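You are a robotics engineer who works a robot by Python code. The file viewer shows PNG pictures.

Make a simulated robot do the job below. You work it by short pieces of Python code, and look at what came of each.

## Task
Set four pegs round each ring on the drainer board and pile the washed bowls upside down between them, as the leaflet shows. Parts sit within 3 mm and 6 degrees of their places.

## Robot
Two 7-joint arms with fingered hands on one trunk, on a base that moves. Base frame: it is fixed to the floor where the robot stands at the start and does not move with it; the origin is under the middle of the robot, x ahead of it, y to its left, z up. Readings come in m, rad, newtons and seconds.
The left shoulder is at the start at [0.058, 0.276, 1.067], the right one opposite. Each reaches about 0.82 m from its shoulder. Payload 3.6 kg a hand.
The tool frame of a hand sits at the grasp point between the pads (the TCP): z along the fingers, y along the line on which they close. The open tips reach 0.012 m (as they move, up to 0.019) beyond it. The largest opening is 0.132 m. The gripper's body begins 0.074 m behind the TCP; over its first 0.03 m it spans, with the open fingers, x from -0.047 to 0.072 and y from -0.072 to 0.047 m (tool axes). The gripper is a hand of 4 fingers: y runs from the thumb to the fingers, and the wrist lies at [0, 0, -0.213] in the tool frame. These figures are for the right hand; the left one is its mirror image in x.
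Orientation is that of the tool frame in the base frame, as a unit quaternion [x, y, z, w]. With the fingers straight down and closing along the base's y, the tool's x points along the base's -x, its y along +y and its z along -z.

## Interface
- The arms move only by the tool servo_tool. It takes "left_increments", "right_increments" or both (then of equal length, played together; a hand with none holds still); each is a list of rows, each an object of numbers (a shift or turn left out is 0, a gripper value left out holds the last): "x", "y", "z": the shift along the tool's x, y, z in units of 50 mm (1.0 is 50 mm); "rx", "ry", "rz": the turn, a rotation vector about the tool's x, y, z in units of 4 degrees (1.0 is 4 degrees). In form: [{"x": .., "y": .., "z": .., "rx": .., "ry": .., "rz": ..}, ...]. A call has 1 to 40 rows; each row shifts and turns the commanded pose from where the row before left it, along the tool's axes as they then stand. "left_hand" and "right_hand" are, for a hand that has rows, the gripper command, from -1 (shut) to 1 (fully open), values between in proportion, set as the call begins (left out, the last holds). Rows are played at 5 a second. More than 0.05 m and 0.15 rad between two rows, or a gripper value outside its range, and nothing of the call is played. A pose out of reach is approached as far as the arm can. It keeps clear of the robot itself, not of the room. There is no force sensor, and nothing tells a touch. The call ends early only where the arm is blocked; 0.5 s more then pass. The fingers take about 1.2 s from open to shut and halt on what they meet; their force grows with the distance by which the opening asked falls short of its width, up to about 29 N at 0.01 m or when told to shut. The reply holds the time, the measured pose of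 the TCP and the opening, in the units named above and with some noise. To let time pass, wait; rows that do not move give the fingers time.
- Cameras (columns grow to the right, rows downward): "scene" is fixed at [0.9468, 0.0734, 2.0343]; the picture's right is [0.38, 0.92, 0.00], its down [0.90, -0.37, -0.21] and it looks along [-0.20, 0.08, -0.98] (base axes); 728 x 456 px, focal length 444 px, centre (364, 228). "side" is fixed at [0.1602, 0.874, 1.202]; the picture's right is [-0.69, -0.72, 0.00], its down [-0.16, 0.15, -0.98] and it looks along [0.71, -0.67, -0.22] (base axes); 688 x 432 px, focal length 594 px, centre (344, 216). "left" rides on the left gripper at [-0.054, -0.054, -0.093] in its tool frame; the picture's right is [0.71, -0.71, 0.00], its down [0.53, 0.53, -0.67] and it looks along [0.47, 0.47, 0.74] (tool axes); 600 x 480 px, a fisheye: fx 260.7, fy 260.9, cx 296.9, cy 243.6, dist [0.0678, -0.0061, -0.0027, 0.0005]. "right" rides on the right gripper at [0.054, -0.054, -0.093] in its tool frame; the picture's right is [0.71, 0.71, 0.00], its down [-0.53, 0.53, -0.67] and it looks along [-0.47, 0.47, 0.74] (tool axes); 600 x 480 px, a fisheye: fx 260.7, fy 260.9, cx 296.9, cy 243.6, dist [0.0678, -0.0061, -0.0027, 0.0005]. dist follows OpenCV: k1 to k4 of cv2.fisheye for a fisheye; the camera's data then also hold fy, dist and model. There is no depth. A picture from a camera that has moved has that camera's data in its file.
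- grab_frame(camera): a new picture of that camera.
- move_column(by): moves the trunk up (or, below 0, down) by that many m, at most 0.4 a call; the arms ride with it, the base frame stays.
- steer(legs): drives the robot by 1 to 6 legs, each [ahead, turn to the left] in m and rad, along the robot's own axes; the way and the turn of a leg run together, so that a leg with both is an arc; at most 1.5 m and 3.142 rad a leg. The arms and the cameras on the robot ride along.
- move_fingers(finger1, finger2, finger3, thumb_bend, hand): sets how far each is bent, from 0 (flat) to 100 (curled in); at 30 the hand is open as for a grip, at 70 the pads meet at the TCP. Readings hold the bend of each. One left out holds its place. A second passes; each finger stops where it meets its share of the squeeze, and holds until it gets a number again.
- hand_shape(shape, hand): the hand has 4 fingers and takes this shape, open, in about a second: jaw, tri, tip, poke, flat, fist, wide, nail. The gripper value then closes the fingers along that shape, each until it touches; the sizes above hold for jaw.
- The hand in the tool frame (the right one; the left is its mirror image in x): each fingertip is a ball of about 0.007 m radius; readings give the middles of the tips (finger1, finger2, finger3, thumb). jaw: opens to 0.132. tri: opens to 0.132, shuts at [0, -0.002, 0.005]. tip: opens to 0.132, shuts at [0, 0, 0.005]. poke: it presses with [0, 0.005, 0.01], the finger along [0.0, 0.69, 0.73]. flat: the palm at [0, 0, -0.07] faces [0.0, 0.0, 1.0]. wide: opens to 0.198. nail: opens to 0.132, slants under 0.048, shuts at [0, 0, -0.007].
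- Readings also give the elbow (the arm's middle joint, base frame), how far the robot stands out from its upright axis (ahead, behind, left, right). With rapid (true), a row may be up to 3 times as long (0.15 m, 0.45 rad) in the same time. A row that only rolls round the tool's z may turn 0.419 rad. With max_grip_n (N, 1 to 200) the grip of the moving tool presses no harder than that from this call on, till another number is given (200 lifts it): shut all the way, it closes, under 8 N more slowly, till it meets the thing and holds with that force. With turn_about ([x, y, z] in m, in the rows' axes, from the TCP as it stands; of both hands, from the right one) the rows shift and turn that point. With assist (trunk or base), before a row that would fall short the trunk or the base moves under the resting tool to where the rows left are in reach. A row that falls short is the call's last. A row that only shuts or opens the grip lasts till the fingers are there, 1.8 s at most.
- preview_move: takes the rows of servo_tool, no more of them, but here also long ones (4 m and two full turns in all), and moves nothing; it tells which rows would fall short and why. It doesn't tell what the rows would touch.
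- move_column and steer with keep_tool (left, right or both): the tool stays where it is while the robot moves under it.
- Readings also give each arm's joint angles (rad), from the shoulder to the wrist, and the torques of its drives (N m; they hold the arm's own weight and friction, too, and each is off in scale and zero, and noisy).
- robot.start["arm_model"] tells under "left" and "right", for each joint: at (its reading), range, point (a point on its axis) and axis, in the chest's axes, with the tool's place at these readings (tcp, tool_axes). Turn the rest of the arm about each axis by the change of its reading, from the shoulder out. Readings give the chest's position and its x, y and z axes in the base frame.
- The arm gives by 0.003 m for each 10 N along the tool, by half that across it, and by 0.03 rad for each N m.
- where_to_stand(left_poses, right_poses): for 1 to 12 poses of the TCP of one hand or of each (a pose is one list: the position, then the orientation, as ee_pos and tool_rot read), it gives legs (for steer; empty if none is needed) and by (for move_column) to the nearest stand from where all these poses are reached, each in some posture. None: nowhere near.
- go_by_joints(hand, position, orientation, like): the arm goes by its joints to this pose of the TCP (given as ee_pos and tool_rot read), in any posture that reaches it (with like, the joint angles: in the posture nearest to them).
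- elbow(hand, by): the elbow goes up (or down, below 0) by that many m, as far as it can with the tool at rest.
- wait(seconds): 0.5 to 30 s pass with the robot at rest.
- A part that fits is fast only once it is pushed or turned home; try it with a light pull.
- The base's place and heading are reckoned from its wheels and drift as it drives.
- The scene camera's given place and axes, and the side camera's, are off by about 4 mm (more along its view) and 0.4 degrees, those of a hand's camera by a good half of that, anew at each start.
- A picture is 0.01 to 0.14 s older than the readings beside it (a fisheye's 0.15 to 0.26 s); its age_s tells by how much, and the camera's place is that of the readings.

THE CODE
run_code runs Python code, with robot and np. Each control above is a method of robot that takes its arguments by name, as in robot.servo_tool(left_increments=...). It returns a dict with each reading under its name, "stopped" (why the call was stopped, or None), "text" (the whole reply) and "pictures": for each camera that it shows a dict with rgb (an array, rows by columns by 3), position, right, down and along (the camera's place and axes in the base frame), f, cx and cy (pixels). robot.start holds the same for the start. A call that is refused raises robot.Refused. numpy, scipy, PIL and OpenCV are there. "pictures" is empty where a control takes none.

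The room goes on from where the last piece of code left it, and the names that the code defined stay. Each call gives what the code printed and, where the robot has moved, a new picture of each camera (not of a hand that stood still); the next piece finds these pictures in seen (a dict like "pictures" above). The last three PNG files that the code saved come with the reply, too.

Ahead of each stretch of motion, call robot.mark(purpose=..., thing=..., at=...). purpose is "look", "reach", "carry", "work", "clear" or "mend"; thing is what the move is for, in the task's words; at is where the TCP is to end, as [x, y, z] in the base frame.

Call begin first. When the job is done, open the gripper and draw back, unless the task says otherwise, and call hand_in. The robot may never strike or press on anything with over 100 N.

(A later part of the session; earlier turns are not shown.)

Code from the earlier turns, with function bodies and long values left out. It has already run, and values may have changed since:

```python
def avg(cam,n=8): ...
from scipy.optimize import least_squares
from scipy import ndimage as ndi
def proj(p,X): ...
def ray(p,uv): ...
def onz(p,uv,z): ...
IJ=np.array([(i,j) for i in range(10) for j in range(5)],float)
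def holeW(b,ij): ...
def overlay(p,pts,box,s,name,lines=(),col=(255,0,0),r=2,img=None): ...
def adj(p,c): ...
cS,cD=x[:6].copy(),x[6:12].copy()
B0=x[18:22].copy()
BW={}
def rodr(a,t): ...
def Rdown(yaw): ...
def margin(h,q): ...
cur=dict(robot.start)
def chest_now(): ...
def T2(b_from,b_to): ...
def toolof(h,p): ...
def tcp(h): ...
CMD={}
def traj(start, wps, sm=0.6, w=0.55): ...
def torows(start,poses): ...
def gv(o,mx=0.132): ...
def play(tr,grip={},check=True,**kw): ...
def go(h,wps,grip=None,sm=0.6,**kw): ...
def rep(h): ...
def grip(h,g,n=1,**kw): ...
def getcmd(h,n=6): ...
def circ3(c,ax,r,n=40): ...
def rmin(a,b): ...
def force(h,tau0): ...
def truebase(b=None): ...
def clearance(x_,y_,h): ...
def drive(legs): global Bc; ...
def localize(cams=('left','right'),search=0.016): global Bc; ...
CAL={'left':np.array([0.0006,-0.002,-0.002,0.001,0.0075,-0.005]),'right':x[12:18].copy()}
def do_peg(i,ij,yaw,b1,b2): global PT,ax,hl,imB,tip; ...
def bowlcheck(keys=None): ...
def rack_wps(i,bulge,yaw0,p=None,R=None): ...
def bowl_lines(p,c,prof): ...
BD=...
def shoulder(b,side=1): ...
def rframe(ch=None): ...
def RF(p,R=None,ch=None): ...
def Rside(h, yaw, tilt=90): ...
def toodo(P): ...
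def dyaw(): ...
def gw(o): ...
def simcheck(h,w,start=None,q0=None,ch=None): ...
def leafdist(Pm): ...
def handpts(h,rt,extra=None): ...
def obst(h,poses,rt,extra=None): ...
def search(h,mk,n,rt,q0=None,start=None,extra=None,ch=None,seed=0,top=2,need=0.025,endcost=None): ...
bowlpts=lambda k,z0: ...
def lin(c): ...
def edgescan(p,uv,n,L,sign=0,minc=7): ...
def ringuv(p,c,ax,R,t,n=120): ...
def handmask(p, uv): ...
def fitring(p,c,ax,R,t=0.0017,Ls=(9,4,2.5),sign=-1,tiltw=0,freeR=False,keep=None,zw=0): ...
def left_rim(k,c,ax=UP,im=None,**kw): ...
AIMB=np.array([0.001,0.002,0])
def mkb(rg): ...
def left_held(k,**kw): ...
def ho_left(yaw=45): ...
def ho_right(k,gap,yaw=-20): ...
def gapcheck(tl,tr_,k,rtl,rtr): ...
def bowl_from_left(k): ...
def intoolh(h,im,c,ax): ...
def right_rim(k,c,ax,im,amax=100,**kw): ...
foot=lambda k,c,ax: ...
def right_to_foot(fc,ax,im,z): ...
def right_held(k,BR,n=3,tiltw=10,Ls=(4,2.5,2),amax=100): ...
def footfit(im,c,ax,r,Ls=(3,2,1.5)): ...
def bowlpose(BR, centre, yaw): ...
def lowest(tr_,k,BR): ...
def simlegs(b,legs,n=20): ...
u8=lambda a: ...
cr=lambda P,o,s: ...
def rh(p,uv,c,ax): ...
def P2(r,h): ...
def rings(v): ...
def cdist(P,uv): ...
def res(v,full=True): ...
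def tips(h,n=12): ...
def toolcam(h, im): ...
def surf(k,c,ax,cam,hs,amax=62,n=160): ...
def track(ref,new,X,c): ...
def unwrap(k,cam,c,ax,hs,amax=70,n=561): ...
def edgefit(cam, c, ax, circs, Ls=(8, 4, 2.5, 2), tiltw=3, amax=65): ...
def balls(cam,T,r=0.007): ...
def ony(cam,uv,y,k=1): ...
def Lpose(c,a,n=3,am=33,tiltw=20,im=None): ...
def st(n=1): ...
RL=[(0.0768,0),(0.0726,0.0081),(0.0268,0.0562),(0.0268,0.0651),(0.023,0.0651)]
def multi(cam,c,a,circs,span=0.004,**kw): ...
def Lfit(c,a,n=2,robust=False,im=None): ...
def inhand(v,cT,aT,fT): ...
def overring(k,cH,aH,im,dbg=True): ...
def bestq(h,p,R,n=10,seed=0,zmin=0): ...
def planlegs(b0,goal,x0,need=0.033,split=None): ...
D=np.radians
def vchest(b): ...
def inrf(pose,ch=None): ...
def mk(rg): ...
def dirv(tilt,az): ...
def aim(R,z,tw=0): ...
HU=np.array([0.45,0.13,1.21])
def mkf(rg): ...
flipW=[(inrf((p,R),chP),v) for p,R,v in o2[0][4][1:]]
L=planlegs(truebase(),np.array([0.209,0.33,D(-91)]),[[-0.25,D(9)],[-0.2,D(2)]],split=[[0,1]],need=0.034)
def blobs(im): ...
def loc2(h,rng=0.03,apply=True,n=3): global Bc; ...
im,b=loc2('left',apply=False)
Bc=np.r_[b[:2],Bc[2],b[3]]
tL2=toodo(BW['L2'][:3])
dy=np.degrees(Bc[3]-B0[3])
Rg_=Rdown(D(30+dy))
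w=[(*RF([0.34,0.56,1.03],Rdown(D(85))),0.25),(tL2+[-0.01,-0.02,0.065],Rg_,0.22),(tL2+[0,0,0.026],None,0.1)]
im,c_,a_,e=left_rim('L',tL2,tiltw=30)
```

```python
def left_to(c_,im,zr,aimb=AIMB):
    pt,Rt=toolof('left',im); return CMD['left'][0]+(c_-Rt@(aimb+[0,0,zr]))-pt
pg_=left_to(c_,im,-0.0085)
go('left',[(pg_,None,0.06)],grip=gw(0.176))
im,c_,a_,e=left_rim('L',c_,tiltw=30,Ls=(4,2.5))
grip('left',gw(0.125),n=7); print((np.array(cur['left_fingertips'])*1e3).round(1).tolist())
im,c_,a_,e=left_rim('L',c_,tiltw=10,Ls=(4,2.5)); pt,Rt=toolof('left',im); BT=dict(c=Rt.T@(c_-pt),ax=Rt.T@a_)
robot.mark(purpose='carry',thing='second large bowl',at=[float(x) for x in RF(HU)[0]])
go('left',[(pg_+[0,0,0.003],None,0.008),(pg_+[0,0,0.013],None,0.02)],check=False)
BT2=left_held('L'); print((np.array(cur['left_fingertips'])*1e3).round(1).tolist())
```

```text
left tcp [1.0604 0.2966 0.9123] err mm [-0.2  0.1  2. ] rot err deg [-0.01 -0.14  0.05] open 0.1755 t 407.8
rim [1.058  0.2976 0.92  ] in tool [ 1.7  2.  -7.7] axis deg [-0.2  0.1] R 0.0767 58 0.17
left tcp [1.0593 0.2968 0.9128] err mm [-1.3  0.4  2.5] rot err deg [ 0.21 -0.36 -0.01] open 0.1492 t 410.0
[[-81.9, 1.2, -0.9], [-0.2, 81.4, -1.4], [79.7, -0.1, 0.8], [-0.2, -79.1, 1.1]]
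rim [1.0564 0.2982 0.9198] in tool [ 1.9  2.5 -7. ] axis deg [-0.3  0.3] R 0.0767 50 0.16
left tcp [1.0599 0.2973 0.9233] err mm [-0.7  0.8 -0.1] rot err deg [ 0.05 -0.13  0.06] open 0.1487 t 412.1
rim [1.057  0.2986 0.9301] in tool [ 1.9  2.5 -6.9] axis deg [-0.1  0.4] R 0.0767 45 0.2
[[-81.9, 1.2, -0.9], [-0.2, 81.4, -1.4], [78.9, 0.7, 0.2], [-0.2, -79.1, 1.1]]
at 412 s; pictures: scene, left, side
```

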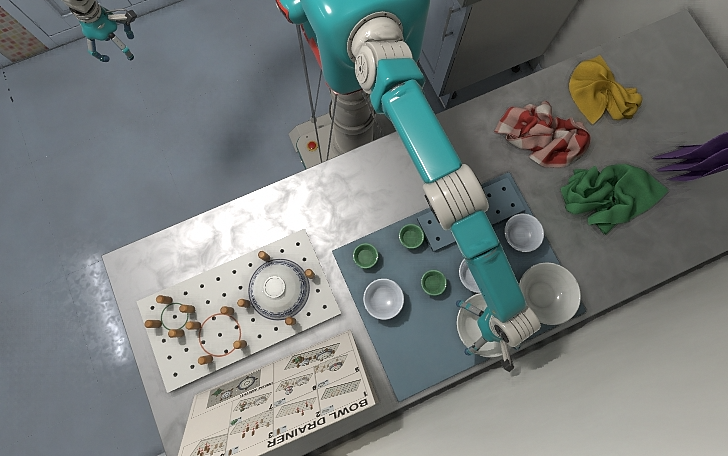

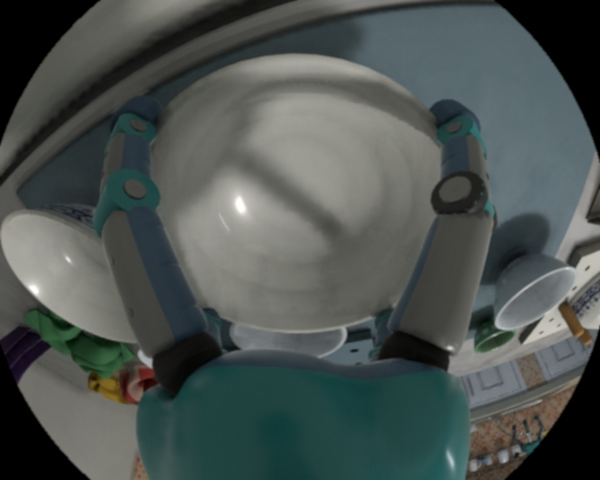

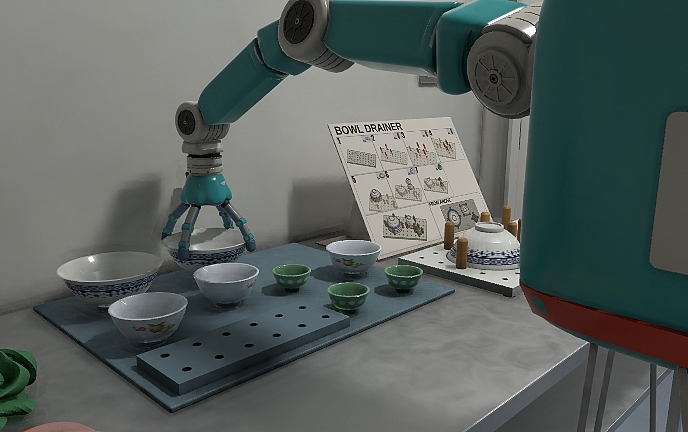

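```python
def clearmap(h,t,pts):
    W=T2(Bc,B0)(np.concatenate([p+pts@R.T for p,R in t])); out={}
    for k,(x,y,z,r_) in REST.items():
        dr=np.hypot(W[:,0]-x,W[:,1]-y)-r_; dz=W[:,2]-z; out[k]=np.hypot(np.clip(dr,0,None),np.clip(dz,0,None)).min()
    Pg=holeW(B0,np.array(PEGS)); out['pegs']=min(np.hypot(np.clip(np.hypot(W[:,0]-p[0],W[:,1]-p[1])-0.01,0,None),np.clip(W[:,2]-0.926,0,None)).min() for p in Pg)
    out['leaf']=leafdist(W).min(); out['wall']=1.2-W[:,0].max(); out['table']=W[:,2].min()-0.856
    print({k:round(float(v),3) for k,v in out.items() if v<0.06})
PEGS=[(0,2),(4,2),(2,0),(2,4),(5,2),(5,4),(7,2),(7,4),(7,1),(9,1),(8,0),(8,2)]
REST={k:v for k,v in BW.items() if k not in('L1','L2')}; REST['pileL']=np.r_[holeW(B0,np.array([[2,2]]))[0][:2],0.936,0.06]
def bowlshape(k,c,ax):
    H=BD[k]['H'];R_=BD[k]['R']; return np.concatenate([circ3(c+ax*h,ax,r_,16) for r_,h in[(R_,0),(0.78*R_,0.5*H),(BD[k]['fr'],H)]])
p0,R0=CMD['left']
w=[(p0+[0,0,0.075],R0,0.1)]+[(*RF(p,R),0.2) for (p,R),v in flipW]
t=traj(CMD['left'],w); print(len(t)); S1=simcheck('left',w); print(np.round([margin('left',q[:7]).min() for q in S1],2))
clearmap('left',t[4:],np.r_[handpts('left',0.085),bowlshape('L',BT['c'],-BT['ax'] if BT['ax'][2]<0 else BT['ax'])])
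print(robot.preview_move(left_increments=torows(CMD['left'],t[:40]))['text'][:700])
```

```text
42
left margin 0.24 step 0.12 err 0.000 [ 0.92  0.58 -1.21  1.45  0.99  1.64 -0.82] elbow min z 1.08
[0.4  0.4  0.41 0.42 0.46 0.52 0.45 0.39 0.34 0.3  0.27 0.25 0.24 0.24 0.24 0.28 0.34 0.4  0.47 0.55 0.63 0.71 0.8  0.9  1.   0.94 0.86 0.78 0.71 0.64 0.57
 0.52 0.46 0.42 0.41 0.42 0.43 0.42 0.41 0.39 0.37 0.37]
{'M2': 0.052, 'pileL': 0.052, 'wall': 0.057}
every row is in reach
left fingertips at the last pose, as now bent (base frame): [[0.267, -0.116, 1.184], [0.364, -0.059, 1.208], [0.418, -0.157, 1.222], [0.324, -0.213, 1.2]]
at 412 s; pictures: scene, side
```

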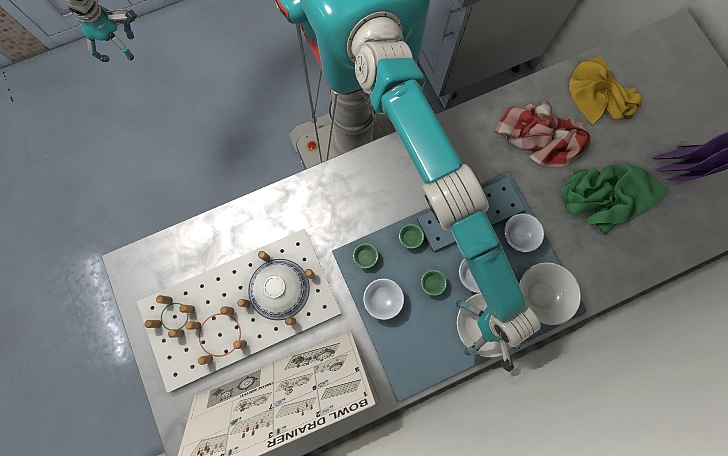

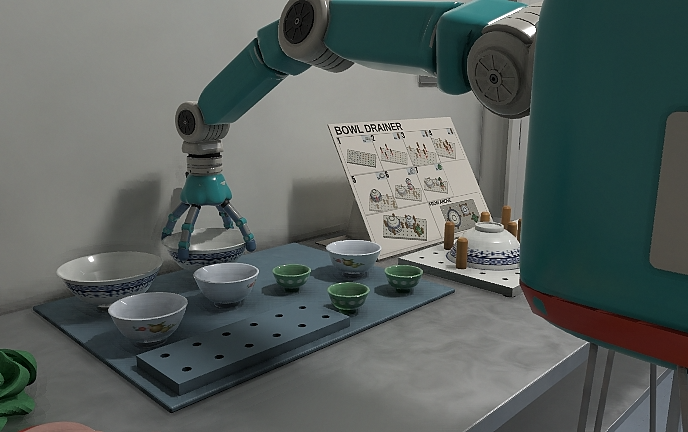

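```python
go('left',w[:-1],sm=0.8); print(cur['left_joint angles'],cur['left_elbow'])
BT2=left_held('L'); print((np.array(cur['left_fingertips'])*1e3).round(1).tolist())
```

```text
left tcp [ 0.5099 -0.1577  1.1586] err mm [ 0.7 -1.9 -2.2] rot err deg [-0.03 -0.15  0.1 ] open 0.148 t 420.0
[0.799, 1.173, -1.22, 1.377, 0.735, 1.569, -0.342] [0.74, 0.1022, 1.1518]
rim [ 0.5148 -0.1541  1.1564] in tool [ 0.8  3.7 -5.4] axis deg [ 0.3 -0.2] R 0.0767 20 0.58
[[-81.9, 1.2, -0.9], [-0.6, 81.4, -0.4], [78.9, 0.7, 0.2], [0.1, -78.9, 0.1]]
at 420 s; pictures: scene, left, side
```

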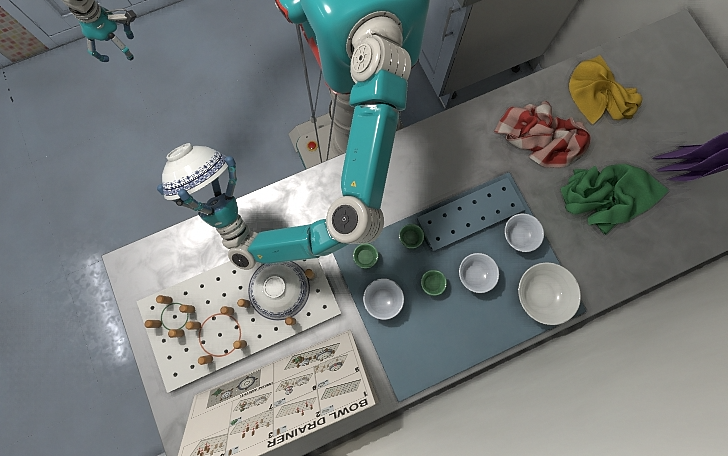

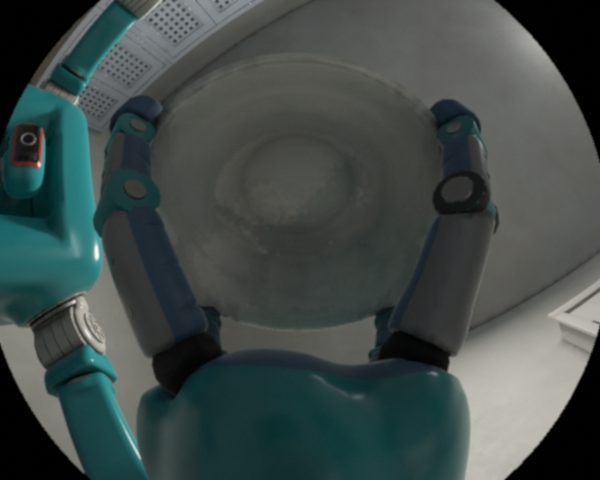

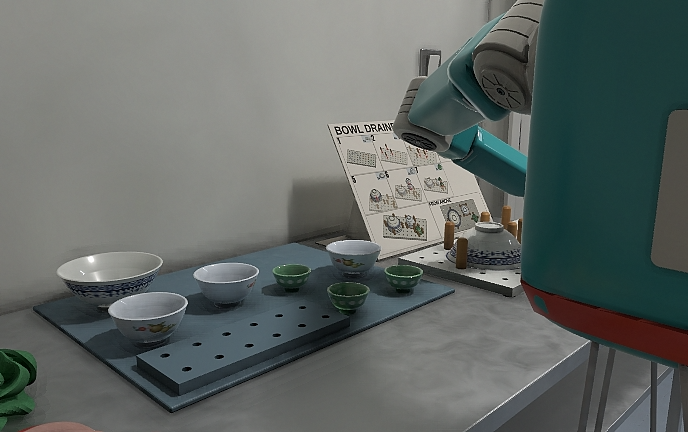

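```python
S1=simcheck('left',w[-1:]); go('left',w[-1:],sm=0.8); print(cur['left_joint angles'],cur['left_elbow'])
BT2=left_held('L'); print((np.array(cur['left_fingertips'])*1e3).round(1).tolist())
GOAL=np.array([0.162,-0.116,D(19.5)])
L=planlegs(truebase(),GOAL,[[0.24,D(-15)],[0.2,D(5)],[0,D(55)],[0,D(60)],[0.04,D(4)]],split=[[0,1],[2],[3],[4]],need=0.034)
```

```text
left margin 0.44 step 0.12 err 0.000 [ 0.83  0.54 -1.09  1.44  0.89  1.56 -0.76] elbow min z 1.06
left tcp [ 0.3258 -0.1334  1.2085] err mm [-0.4  1.1 -1.5] rot err deg [ 0.05 -0.01  0.13] open 0.1481 t 423.2
[0.84, 0.559, -1.1, 1.464, 0.902, 1.566, -0.777] [0.5907, 0.0361, 1.0568]
rim [ 0.329  -0.1316  1.2033] in tool [ 1.8  2.3 -5.6] axis deg [-0.5  0.6] R 0.0767 41 0.18
[[-81.9, 1.2, -0.9], [-0.1, 80.9, -0.5], [78.9, 0.7, 0.2], [0.1, -78.9, 0.1]]
[[np.float64(0.284), np.float64(-10.0)], [np.float64(0.169), np.float64(3.5)]] -> [ 0.165 -0.121] -95.7 min clear 0.034
[[np.float64(-0.048), np.float64(53.6)]] -> [ 0.127 -0.1  ] -42.1 min clear 0.034
[[np.float64(-0.021), np.float64(58.7)]] -> [ 0.117 -0.129] 16.6 min clear 0.037
[[np.float64(0.041), np.float64(2.6)]] -> [ 0.157 -0.118] 19.2 min clear 0.033
at 423 s; pictures: scene, left, side
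```

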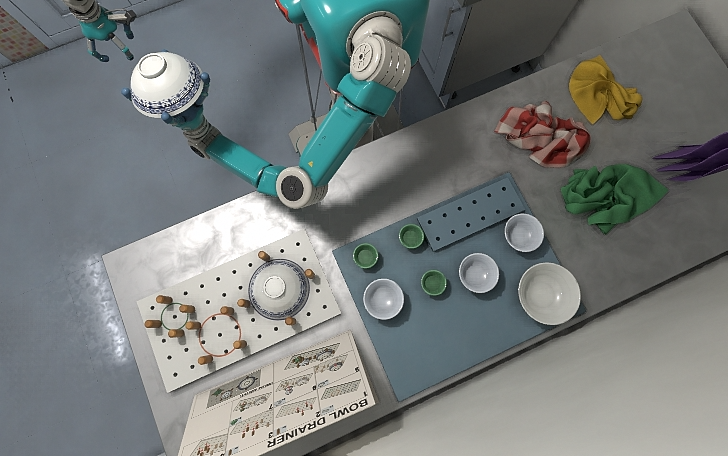

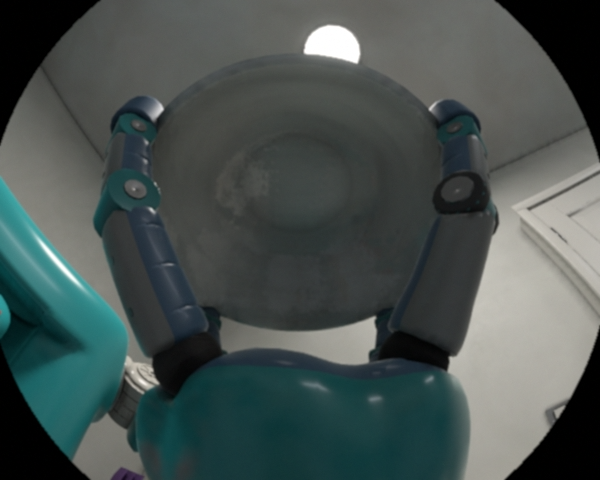

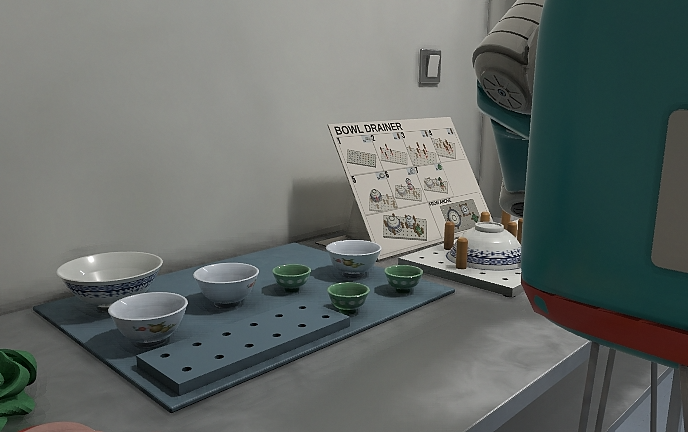

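```python
def simcalls(b,calls):
    for c in calls:
        b,m=simlegs(b,np.array(c)); print([[round(float(a),3),round(float(np.degrees(t)),1)] for a,t in c],'->',b[:2].round(3),round(np.degrees(b[2]),1),'min clear',round(m,3))
    return b
calls=[[[0.2,D(-13)],[0.22,D(-6)],[0.04,D(8)]],[[0,D(58)]],[[0,D(61)]]]
simcalls(truebase(),calls)
calls=[[[0.22,D(-15)],[0.22,D(-3)]],[[0,D(62)]],[[0,D(64)]]]
simcalls(truebase(),calls)
```

```text
[[0.2, -13.0], [0.22, -6.0], [0.04, 8.0]] -> [ 0.12 -0.12] -100.1 min clear 0.02
[[0.0, 58.0]] -> [ 0.096 -0.146] -42.1 min clear 0.067
[[0.0, 61.0]] -> [ 0.108 -0.182] 18.9 min clear 0.068
[[0.22, -15.0], [0.22, -3.0]] -> [ 0.126 -0.102] -107.1 min clear 0.019
[[0.0, 62.0]] -> [ 0.1   -0.128] -45.1 min clear 0.065
[[0.0, 64.0]] -> [ 0.112 -0.165] 18.9 min clear 0.065
at 423 s; pictures: none, as the robot has not moved
```

```python
calls=[[[0.28,D(-10)],[0.10,D(-3)]],[[0,D(60)]],[[0,D(62)]]]
simcalls(truebase(),calls)
drive(calls[0]); BT2=left_held('L')
drive(calls[1]); BT2=left_held('L')
```

```text
[[0.28, -10.0], [0.1, -3.0]] -> [ 0.172 -0.049] -102.1 min clear 0.034
[[0.0, 60.0]] -> [ 0.148 -0.076] -42.1 min clear 0.014
[[0.0, 62.0]] -> [ 0.16  -0.111] 19.9 min clear 0.015
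expected [ 0.1721 -0.0485 -1.7825] min clearance 0.034 odometry [ 0.1682 -0.0366 -1.7949]
rim [ 0.1616 -0.5096  1.203 ] in tool [ 0.9  2.5 -6. ] axis deg [-0.7  0.8] R 0.0767 30 0.13
STOPPED: stopped in leg 1: the robot was blocked (the scanner: something stands in the base's way); the commanded pose is now the measured one
expected [ 0.1433 -0.0634 -0.7477] min clearance 0.018 odometry [ 0.1348 -0.0643 -0.8902]
rim [ 0.4926 -0.3499  1.1999] in tool [ 2.3  2.8 -7.7] axis deg [0.9 2.4] R 0.0767 15 0.15
at 434 s; pictures: scene, right, left, side
```

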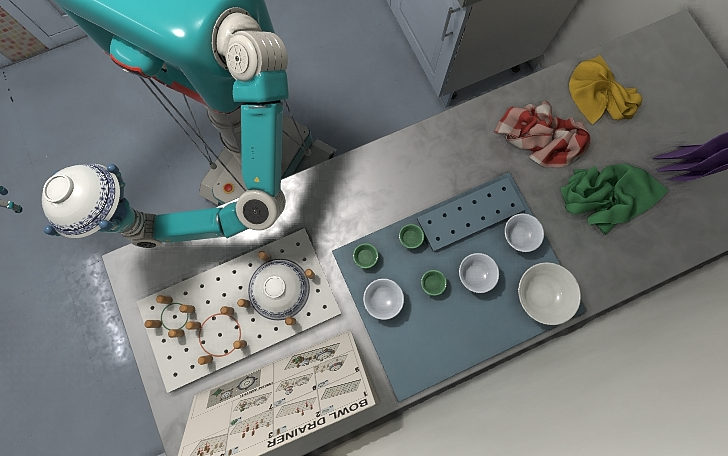

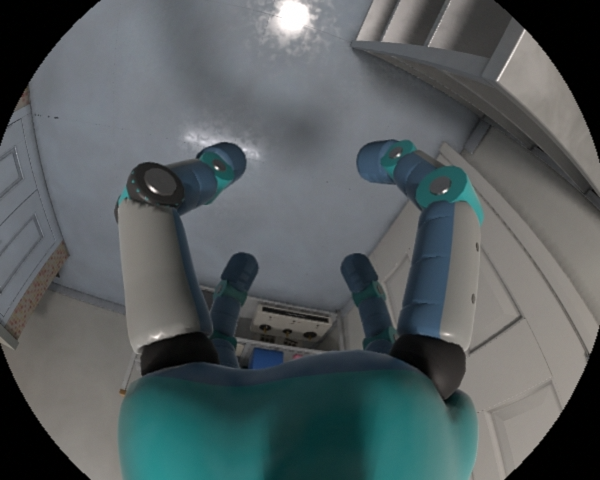

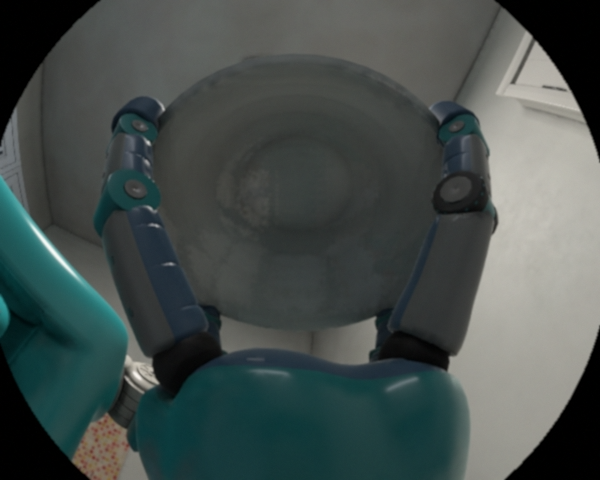

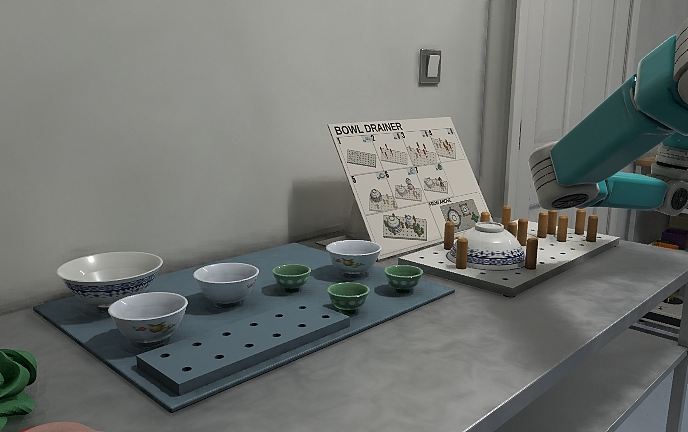

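```python
S_=avg('scene',6); Sm=adj(S_,cS)
pt,Rt=tcp('left'); cw=pt+Rt@BT2['c']; aw=Rt@BT['ax']; aw=aw*np.sign(aw[2]); Tm=T2(Bc,B0)
cm=Tm(cw)[0]; am=rodr([0,0,1],B0[3]-Bc[3])@aw
overlay(Sm,proj(Sm,Tm(np.array([cur['left_elbow']]))),(20,140,300,260),4.5,'s.png',lines=[proj(Sm,circ3(cm+am*h,am,r_,100)) for r_,h in RL]);
o=multi(Sm,cm,am,[(0.0726,0.0081,1,80),(0.0268,0.0651,0,170)],span=0.006,Ls=(3,2,1.5),tiltw=200) if False else None
print(cm,truebase(),clearance(*truebase()))
```

```text
[ 0.5196 -0.3239  1.2009] [ 0.1348 -0.0643 -0.8902] 0.032463844407847386
at 434 s; pictures: s.png
```

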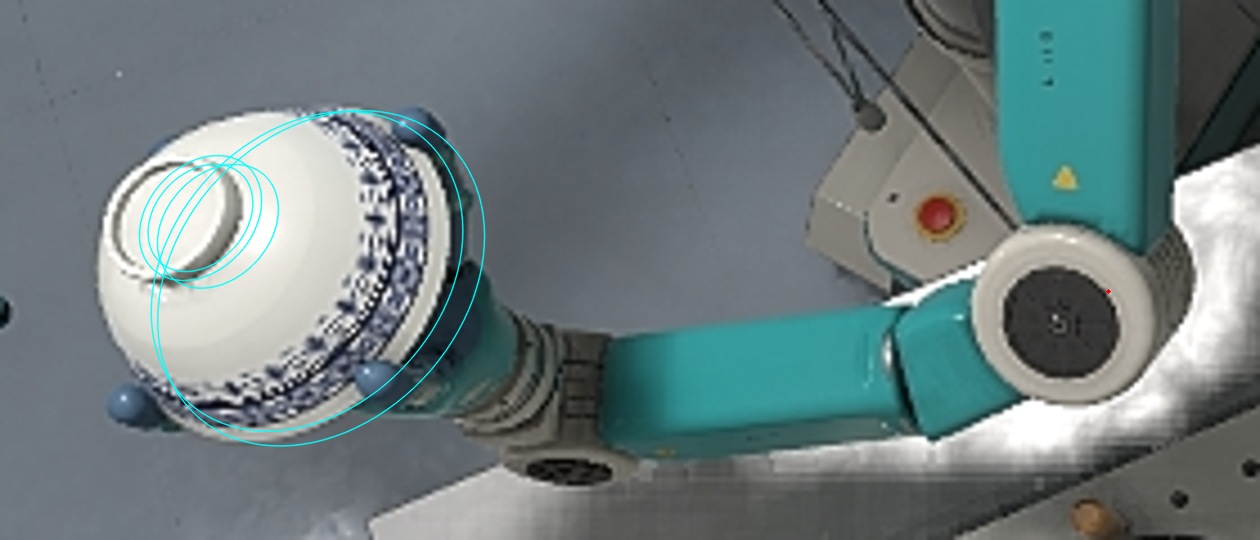

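```python
def setbase(b):
    global Bc
    c,R=chest_now(); h=np.arctan2(R[1,0],R[0,0]); dth=h-b[2]
    Bc=np.r_[c[:2]+rodr([0,0,1],dth)[:2,:2]@(B0[:2]-b[:2]),Bc[2],B0[3]+dth]
setbase(truebase()+[0.001,-0.005,-0.018]); print(truebase())
def safedrive(calls,need=0.03):
    for c in calls:
        b,m=simlegs(truebase(),np.array(c))
        if m<min(need,clearance(*truebase())-0.002): raise RuntimeError('too near the shelf %.3f'%m)
        r=drive(c)
        if r.get('stopped'): raise RuntimeError('stopped')
calls=[[[-0.022,D(8)],[0.0,D(64)]]]
simcalls(truebase(),calls)
```

```text
[ 0.1358 -0.0693 -0.9082]
[[-0.022, 8.0], [0.0, 64.0]] -> [ 0.136 -0.094] 20.0 min clear 0.033
at 434 s; pictures: none, as the robot has not moved
```

```python
safedrive(calls); BT2=left_held('L'); im,b=loc2('right')
overlay(im,proj(im,holeW(b,IJ)),(0,0,600,400),2,'r.png',r=2);
print(np.linalg.norm(shoulder(truebase(),-1)-holeW(B0,np.array([[2,2]]))[0][:2]))
```

```text
expected [ 0.1361 -0.0942  0.3484] min clearance 0.033 odometry [ 0.1438 -0.111   0.388 ]
rim [0.4966 0.172  1.2   ] in tool [ 2.2  1.7 -8.7] axis deg [1.7 1.6] R 0.0767 14 0.3
right holes 20 0.4 [ 0.6705 -0.0254  0.8693 -0.0018] was [ 0.664  -0.0264  0.8674 -0.0029] base [ 0.1372 -0.1117  0.387 ]
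base [ 0.1372 -0.1117] 22.2 clearance 0.046
0.5729550081927961
at 439 s; pictures: scene, right, left, side, r.png
```

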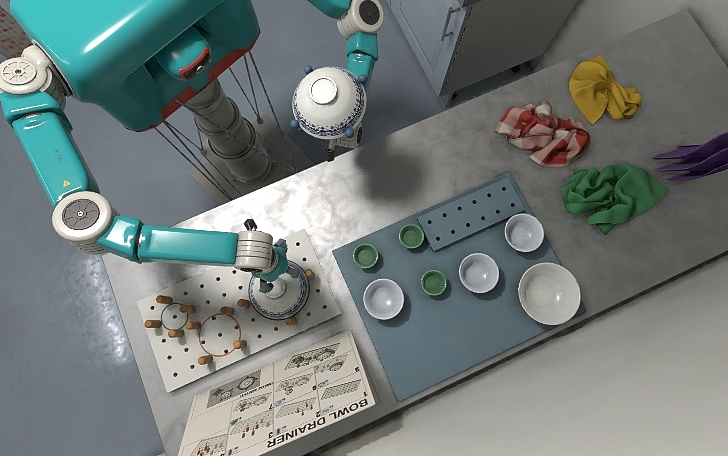

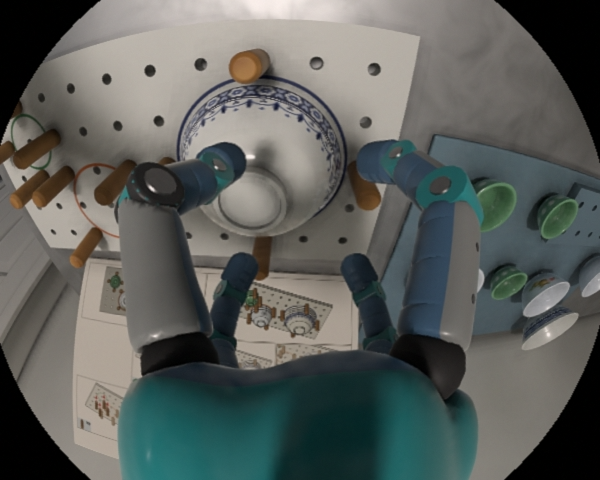

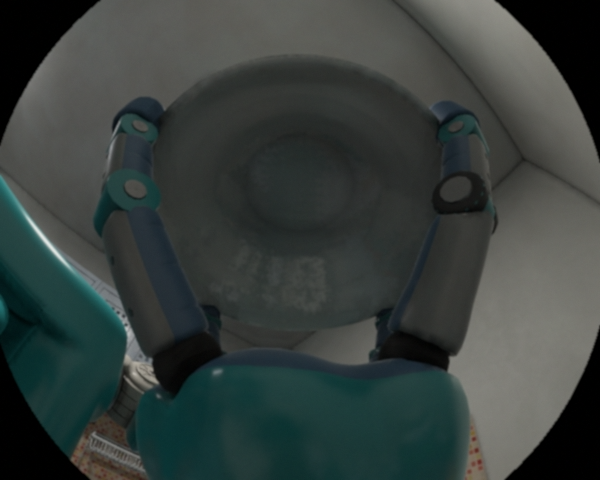

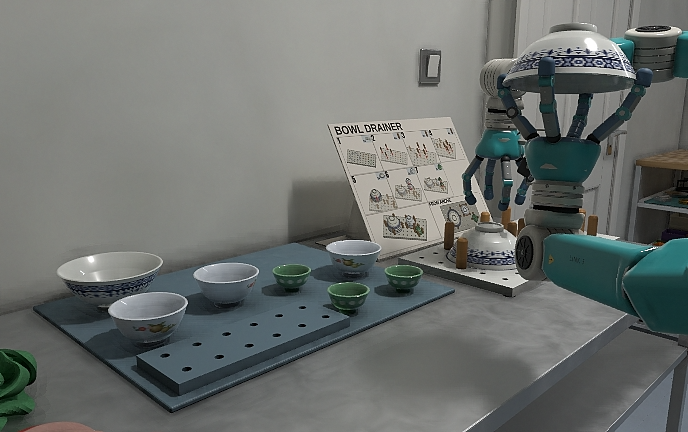

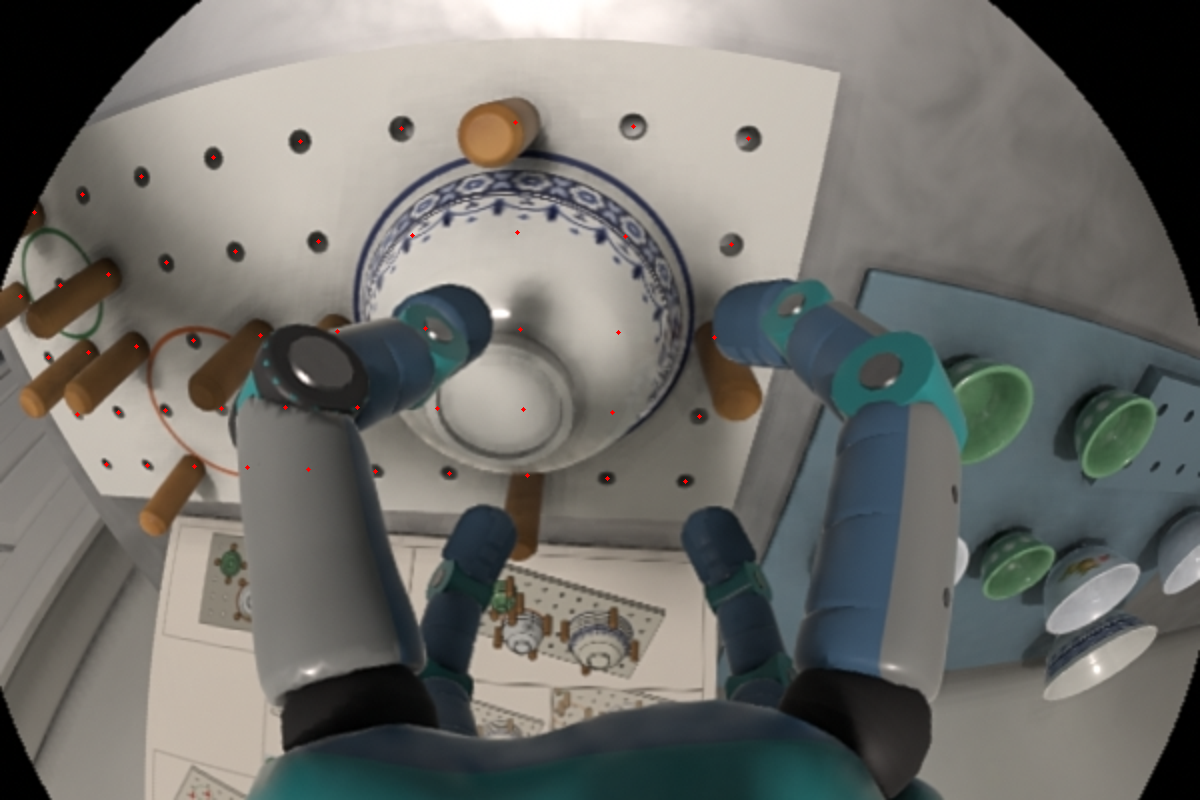

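```python
CMD['left']=getcmd('left'); CMD['right']=getcmd('right')
RlU=inrf(CMD['left'])[1]; print(inrf(CMD['left'])[0],RlU[:,2],inrf(CMD['right'])[0])
ring=holeW(Bc,np.array([[2,2]]))[0]; BT=dict(c=np.array([0.0018,0.0023,-0.0058]),ax=np.array([0,0,1.]))
for HP,tl in [([0.49,0.08,1.17],170),([0.48,0.06,1.17],170),([0.50,0.10,1.17],170),([0.48,0.09,1.16],172),([0.47,0.09,1.16],175)]:
    print(HP,tl); Rl=aim(RlU,dirv(tl,-90)); pl,Rl=RF(HP,Rl); S1=simcheck('left',[(pl,Rl,0.1)]); print('  wrist z %.3f'%(pl-Rl[:,2]*0.213)[2],'map',T2(Bc,B0)(pl)[0][:2])
    f=pl+Rl[:,2]*0.0593; Rr=aim(Rdown(D(-35)),-Rl[:,2])
    w=[(RF([0.52,-0.13,1.24])[0],Rr,0.2),(f+Rl[:,2]*0.05,Rr,0.2),(f,Rr,0.1),(f+Rl[:,2]*0.03,Rr,0.1),(RF([0.54,-0.13,1.25])[0],Rdown(D(-45)),0.15),(ring+[0,0,0.16],None,0.15),(ring+[0,0,0.08],None,0.15)]
    simcheck('right',w)
```

```text
[0.4456 0.1349 1.2088] [ 0.0002 -0.1739  0.9848] [ 0.576  -0.1779  0.996 ]
[0.49, 0.08, 1.17] 170
left margin 0.30 step 0.10 err 0.000 [ 0.93  0.29 -1.13  1.    0.88  1.71 -0.65] elbow min z 1.05
  wrist z 0.960 map [0.5608 0.1473]
right margin 0.20 step 0.14 err 0.000 [ 1.45  0.62 -1.52  0.94  1.71 -1.33  0.16] elbow min z 1.23
[0.48, 0.06, 1.17] 170
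left margin 0.32 step 0.10 err 0.000 [ 0.93  0.26 -1.14  1.01  0.86  1.69 -0.69] elbow min z 1.05
  wrist z 0.960 map [0.5591 0.125 ]
right margin 0.21 step 0.10 err 0.000 [ 1.45  0.62 -1.52  0.94  1.71 -1.33  0.16] elbow min z 1.23
[0.5, 0.1, 1.17] 170
left margin 0.28 step 0.13 err 0.000 [ 0.93  0.32 -1.12  0.97  0.89  1.73 -0.6 ] elbow min z 1.05
  wrist z 0.960 map [0.5625 0.1696]
right margin 0.16 step 0.28 err 0.000 [ 1.45  0.62 -1.52  0.94  1.71 -1.33  0.16] elbow min z 1.23
[0.48, 0.09, 1.16] 172
left margin 0.27 step 0.11 err 0.000 [ 0.89  0.3  -1.13  1.02  0.87  1.74 -0.66] elbow min z 1.04
  wrist z 0.949 map [0.5478 0.1528]
right margin 0.20 step 0.14 err 0.000 [ 1.45  0.62 -1.52  0.94  1.71 -1.33  0.16] elbow min z 1.23
[0.47, 0.09, 1.16] 175
left margin 0.25 step 0.11 err 0.000 [ 0.87  0.28 -1.12  1.06  0.88  1.76 -0.68] elbow min z 1.04
  wrist z 0.948 map [0.5385 0.149 ]
right margin 0.20 step 0.15 err 0.000 [ 1.45  0.62 -1.52  0.94  1.71 -1.33  0.16] elbow min z 1.22
at 439 s; pictures: scene, side
```

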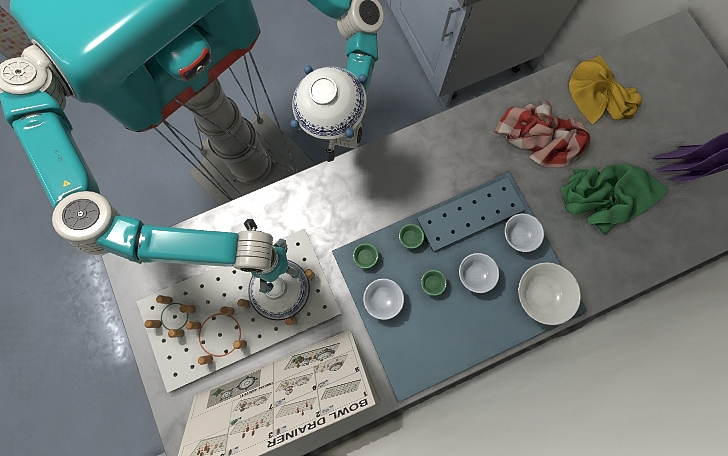

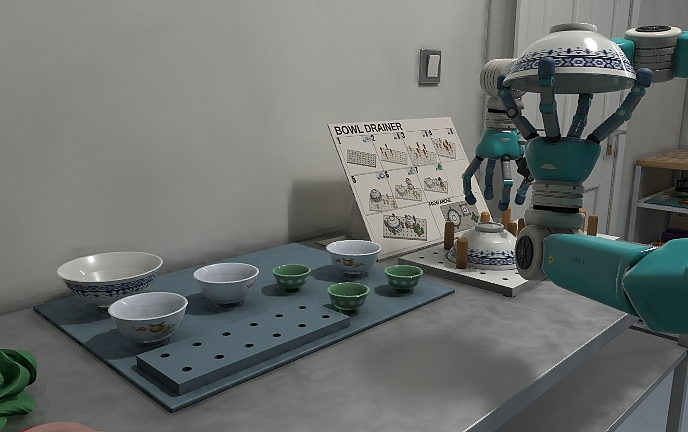

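```python
HP=np.array([0.475,0.055,1.165])
def meet(k,yawR=-35,hover=0.024,op=None,via=(0.52,-0.15,1.24),HPk=None,lw=None):
    Rl=aim(inrf(CMD['left'])[1],dirv(170,-90)) if lw is None else None
    lw=lw or [(*RF(HP if HPk is None else HPk,Rl),0.08)]; pl,Rl=lw[-1][:2]
    ax=Rl[:,2]; f=pl+Rl@BT['c']+ax*(BD[k]['H']-0.0017); Rr=aim(Rdown(D(yawR)),-ax)
    w=[(RF(via)[0],Rr,0.2),(f+ax*(hover+0.022)+RF([0,-0.02,0])[0]-RF([0,0,0])[0],Rr,0.2),(f+ax*hover,Rr,0.06)]
    simcheck('left',lw); simcheck('right',w); tl=traj(CMD['left'],lw); tr=traj(CMD['right'],w)
    print(gapcheck(tl,tr,k,BD[k]['R']+0.008,0.042)); return tl,tr,f
tl,tr,f=meet('L')
robot.mark(purpose='reach',thing="second large bowl's foot, to take it over",at=[float(x) for x in f])
play({'left':tl,'right':tr},{'right':gv(0.068)}); rep('left'); rep('right')
pl,Rl=tcp('left'); pt,Rt=tcp('right'); cT,aT,im,cam=Lfit(Rt.T@(pl+Rl@BT['c']-pt),Rt.T@Rl[:,2],robust=True,n=3)
overlay(cam,[],(130,20,470,340),3.5,'r.png',r=1,lines=[proj(cam,circ3(cT+aT*h,aT,r_,100)) for r_,h in RL]);
```

```text
left margin 0.31 step 0.08 err 0.000 [ 0.92  0.25 -1.14  1.01  0.86  1.7  -0.71] elbow min z 1.05
right margin 0.31 step 0.09 err 0.000 [ 2.01  0.37 -1.28  0.98  2.01 -1.65  0.49] elbow min z 1.26
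[0.211 0.201 0.179 0.161 0.144 0.119 0.104 0.1   0.082 0.064 0.043 0.04  0.034 0.032 0.029 0.024 0.024]
left tcp [0.553  0.1035 1.1637] err mm [-1.9 -0.3 -1.3] rot err deg [0.02 0.07 0.16] open 0.1494 t 442.8
right tcp [0.5569 0.0889 1.2472] err mm [-0.5 -2.7 -0.4] rot err deg [-0.07 -0.01 -0.19] open 0.0686 t 442.8
rim [ 0.   0.9 88.8] foot [ 0.2  2.1 23.7] [0.2 1. ] 158 0.14 tips [[41.1, 0.0, 4.5], [0.7, 41.4, 4.9], [-40.5, 0.4, 5.3], [-0.1, -40.7, 5.2]] 442.8
at 443 s; pictures: scene, right, left, side, r.png
```

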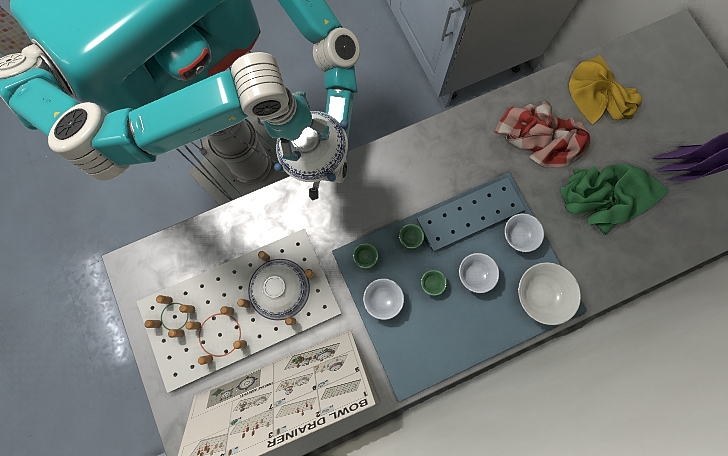

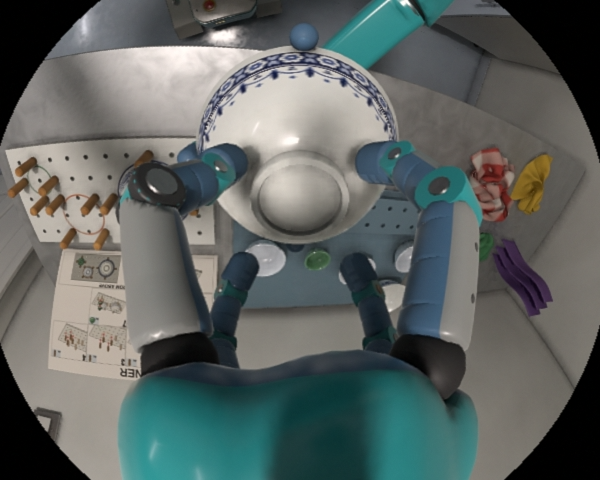

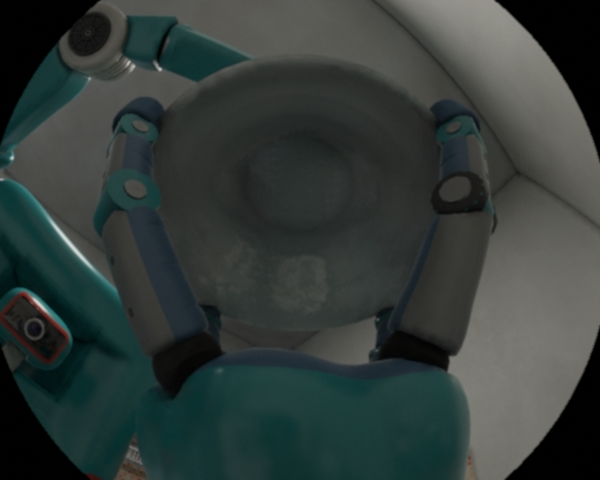

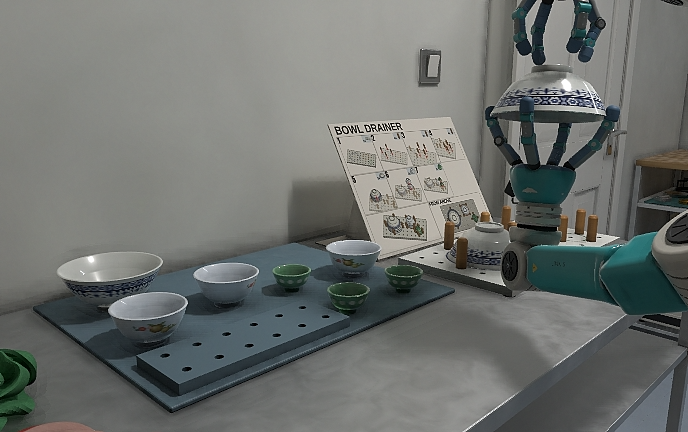

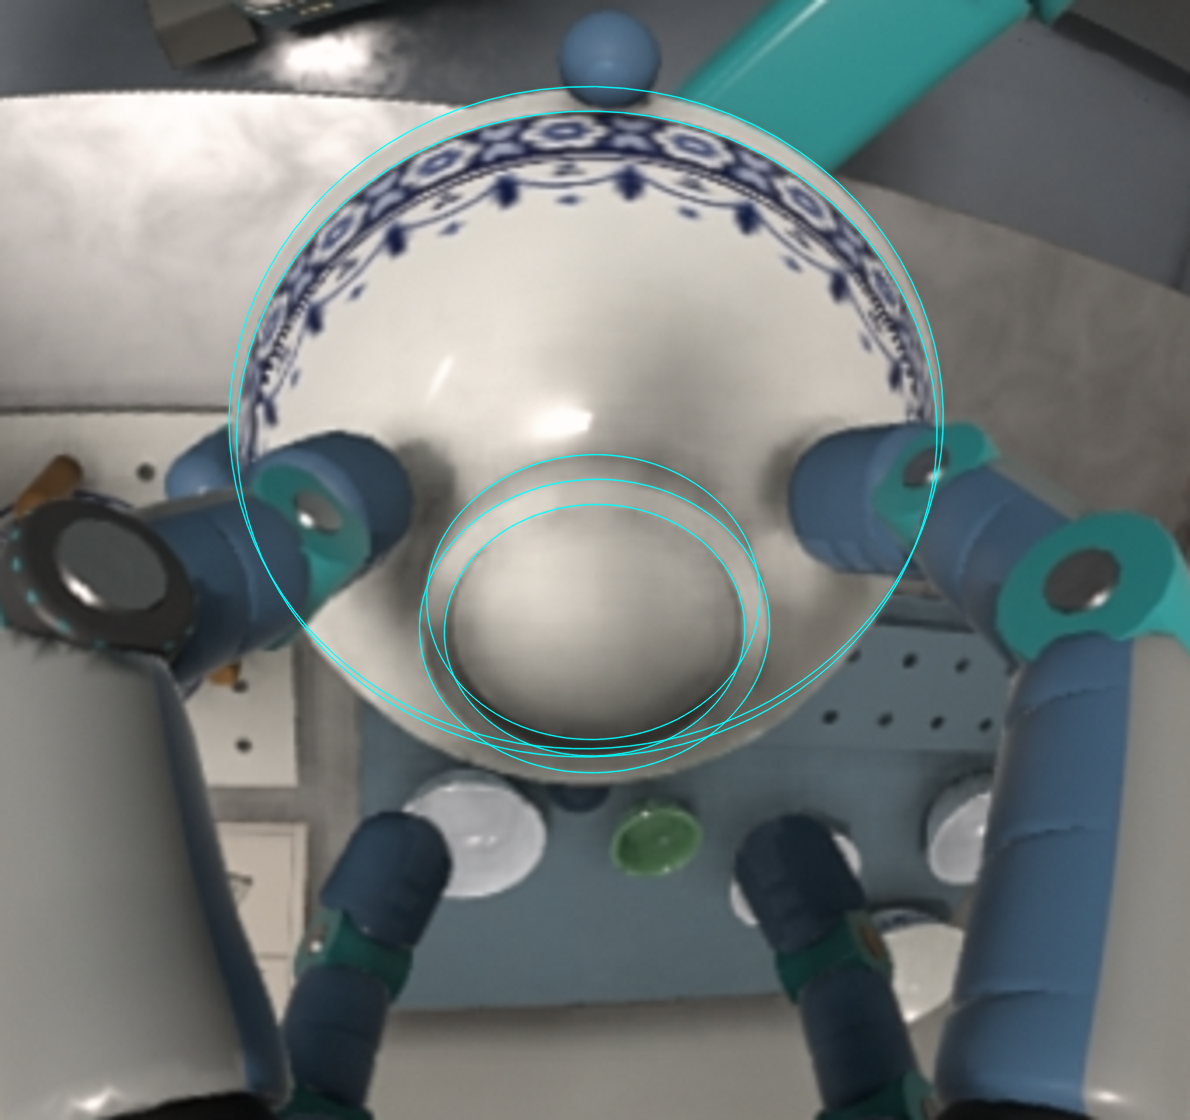

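```python
AF=np.array([0.0016,0.0,0.0])
def to_foot(k,cT,aT,im,z,align=True):
    pt,Rt=toolof('right',im); fw=pt+Rt@(cT+aT*FH[k]); dR=rmin(Rt[:,2],-Rt@aT) if align else np.eye(3)
    return CMD['right'][0]+(fw-dR@Rt@(AF+[0,0,z]))-pt,dR@CMD['right'][1],pt+Rt@cT,Rt@aT
FH={'L':0.0651}
p,R,cw,aw=to_foot('L',cT,aT,im,0.002)
go('right',[(p,R,0.03)],grip=gv(0.062)); tau0=np.array(cur['right_joint torques'])
pt,Rt=tcp('right'); cT,aT,im,cam=Lfit(Rt.T@(cw-pt),Rt.T@aw,robust=True,n=3)
```

```text
right tcp [0.5592 0.0944 1.2259] err mm [ 0.7 -1.6 -0.3] rot err deg [-0.02  0.09  0.23] open 0.0618 t 444.9
rim [ 1.  -0.7 68. ] foot [ 1.  -0.9  2.9] [ 0.  -0.2] 156 0.16 tips [[36.5, -0.2, 4.8], [-0.2, 38.1, 5.2], [-37.2, 0.0, 4.8], [-0.3, -38.3, 5.3]] 444.9
at 445 s; pictures: scene, right, side
```

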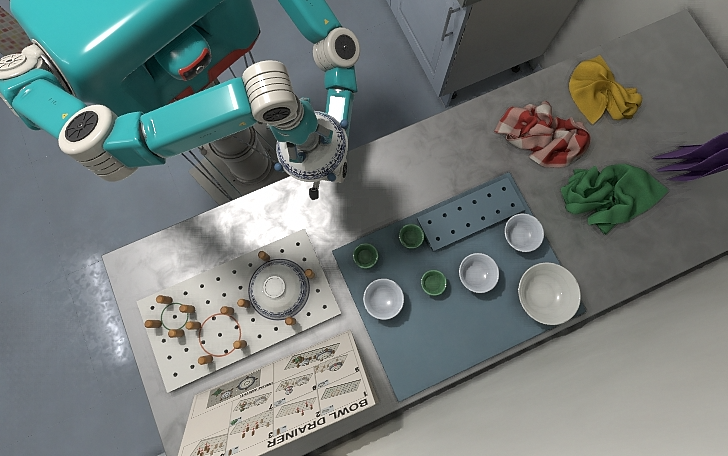

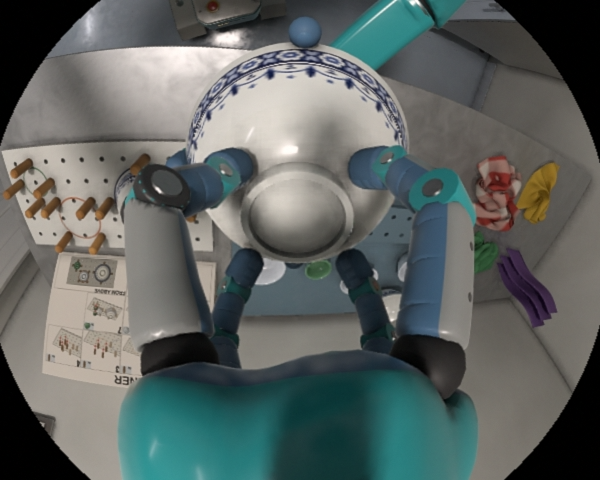

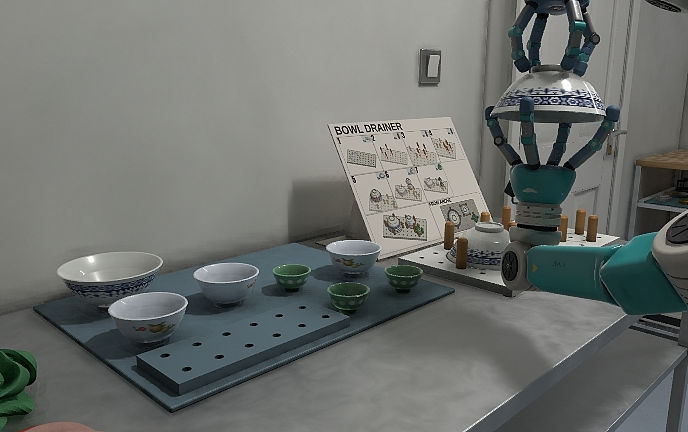

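```python
p0,R0=CMD['right']; dz=(cT+aT*0.0651)[2]-0.0012
play({'right':[(p0+R0@np.array([0,0,dz]),R0)]*7},{'right':gv(0.025)},check=False); rep('right')
cT,aT,im,cam=Lfit(cT-[0,0,dz],aT); print(force('right',tau0),cur['right_bend'])
ref=cam; XT=surf('L',cT,aT,ref,np.arange(0.009,0.033,0.001),amax=55); fT=cT+aT*0.0651
overlay(cam,[],(175,130,425,300),5,'r.png',r=1,lines=[proj(cam,circ3(cT+aT*h,aT,r_,100)) for r_,h in RL]);
```

```text
right tcp [0.5587 0.0941 1.225 ] err mm [ 0.4 -2.2  0.4] rot err deg [-0.02  0.11  0.32] open 0.0473 t 446.8
rim [ 1.5 -0.1 66.7] foot [ 1.5 -0.2  1.6] [ 0.  -0.1] 152 0.17 tips [[29.7, -0.2, 5.1], [0.8, 28.8, 5.2], [-30.2, -0.4, 4.7], [-0.1, -30.1, 4.5]] 446.8
[-1.2296 -1.9626  1.1512] [56.0, 57.0, 56.0, 55.0]
at 447 s; pictures: scene, right, side, r.png
```

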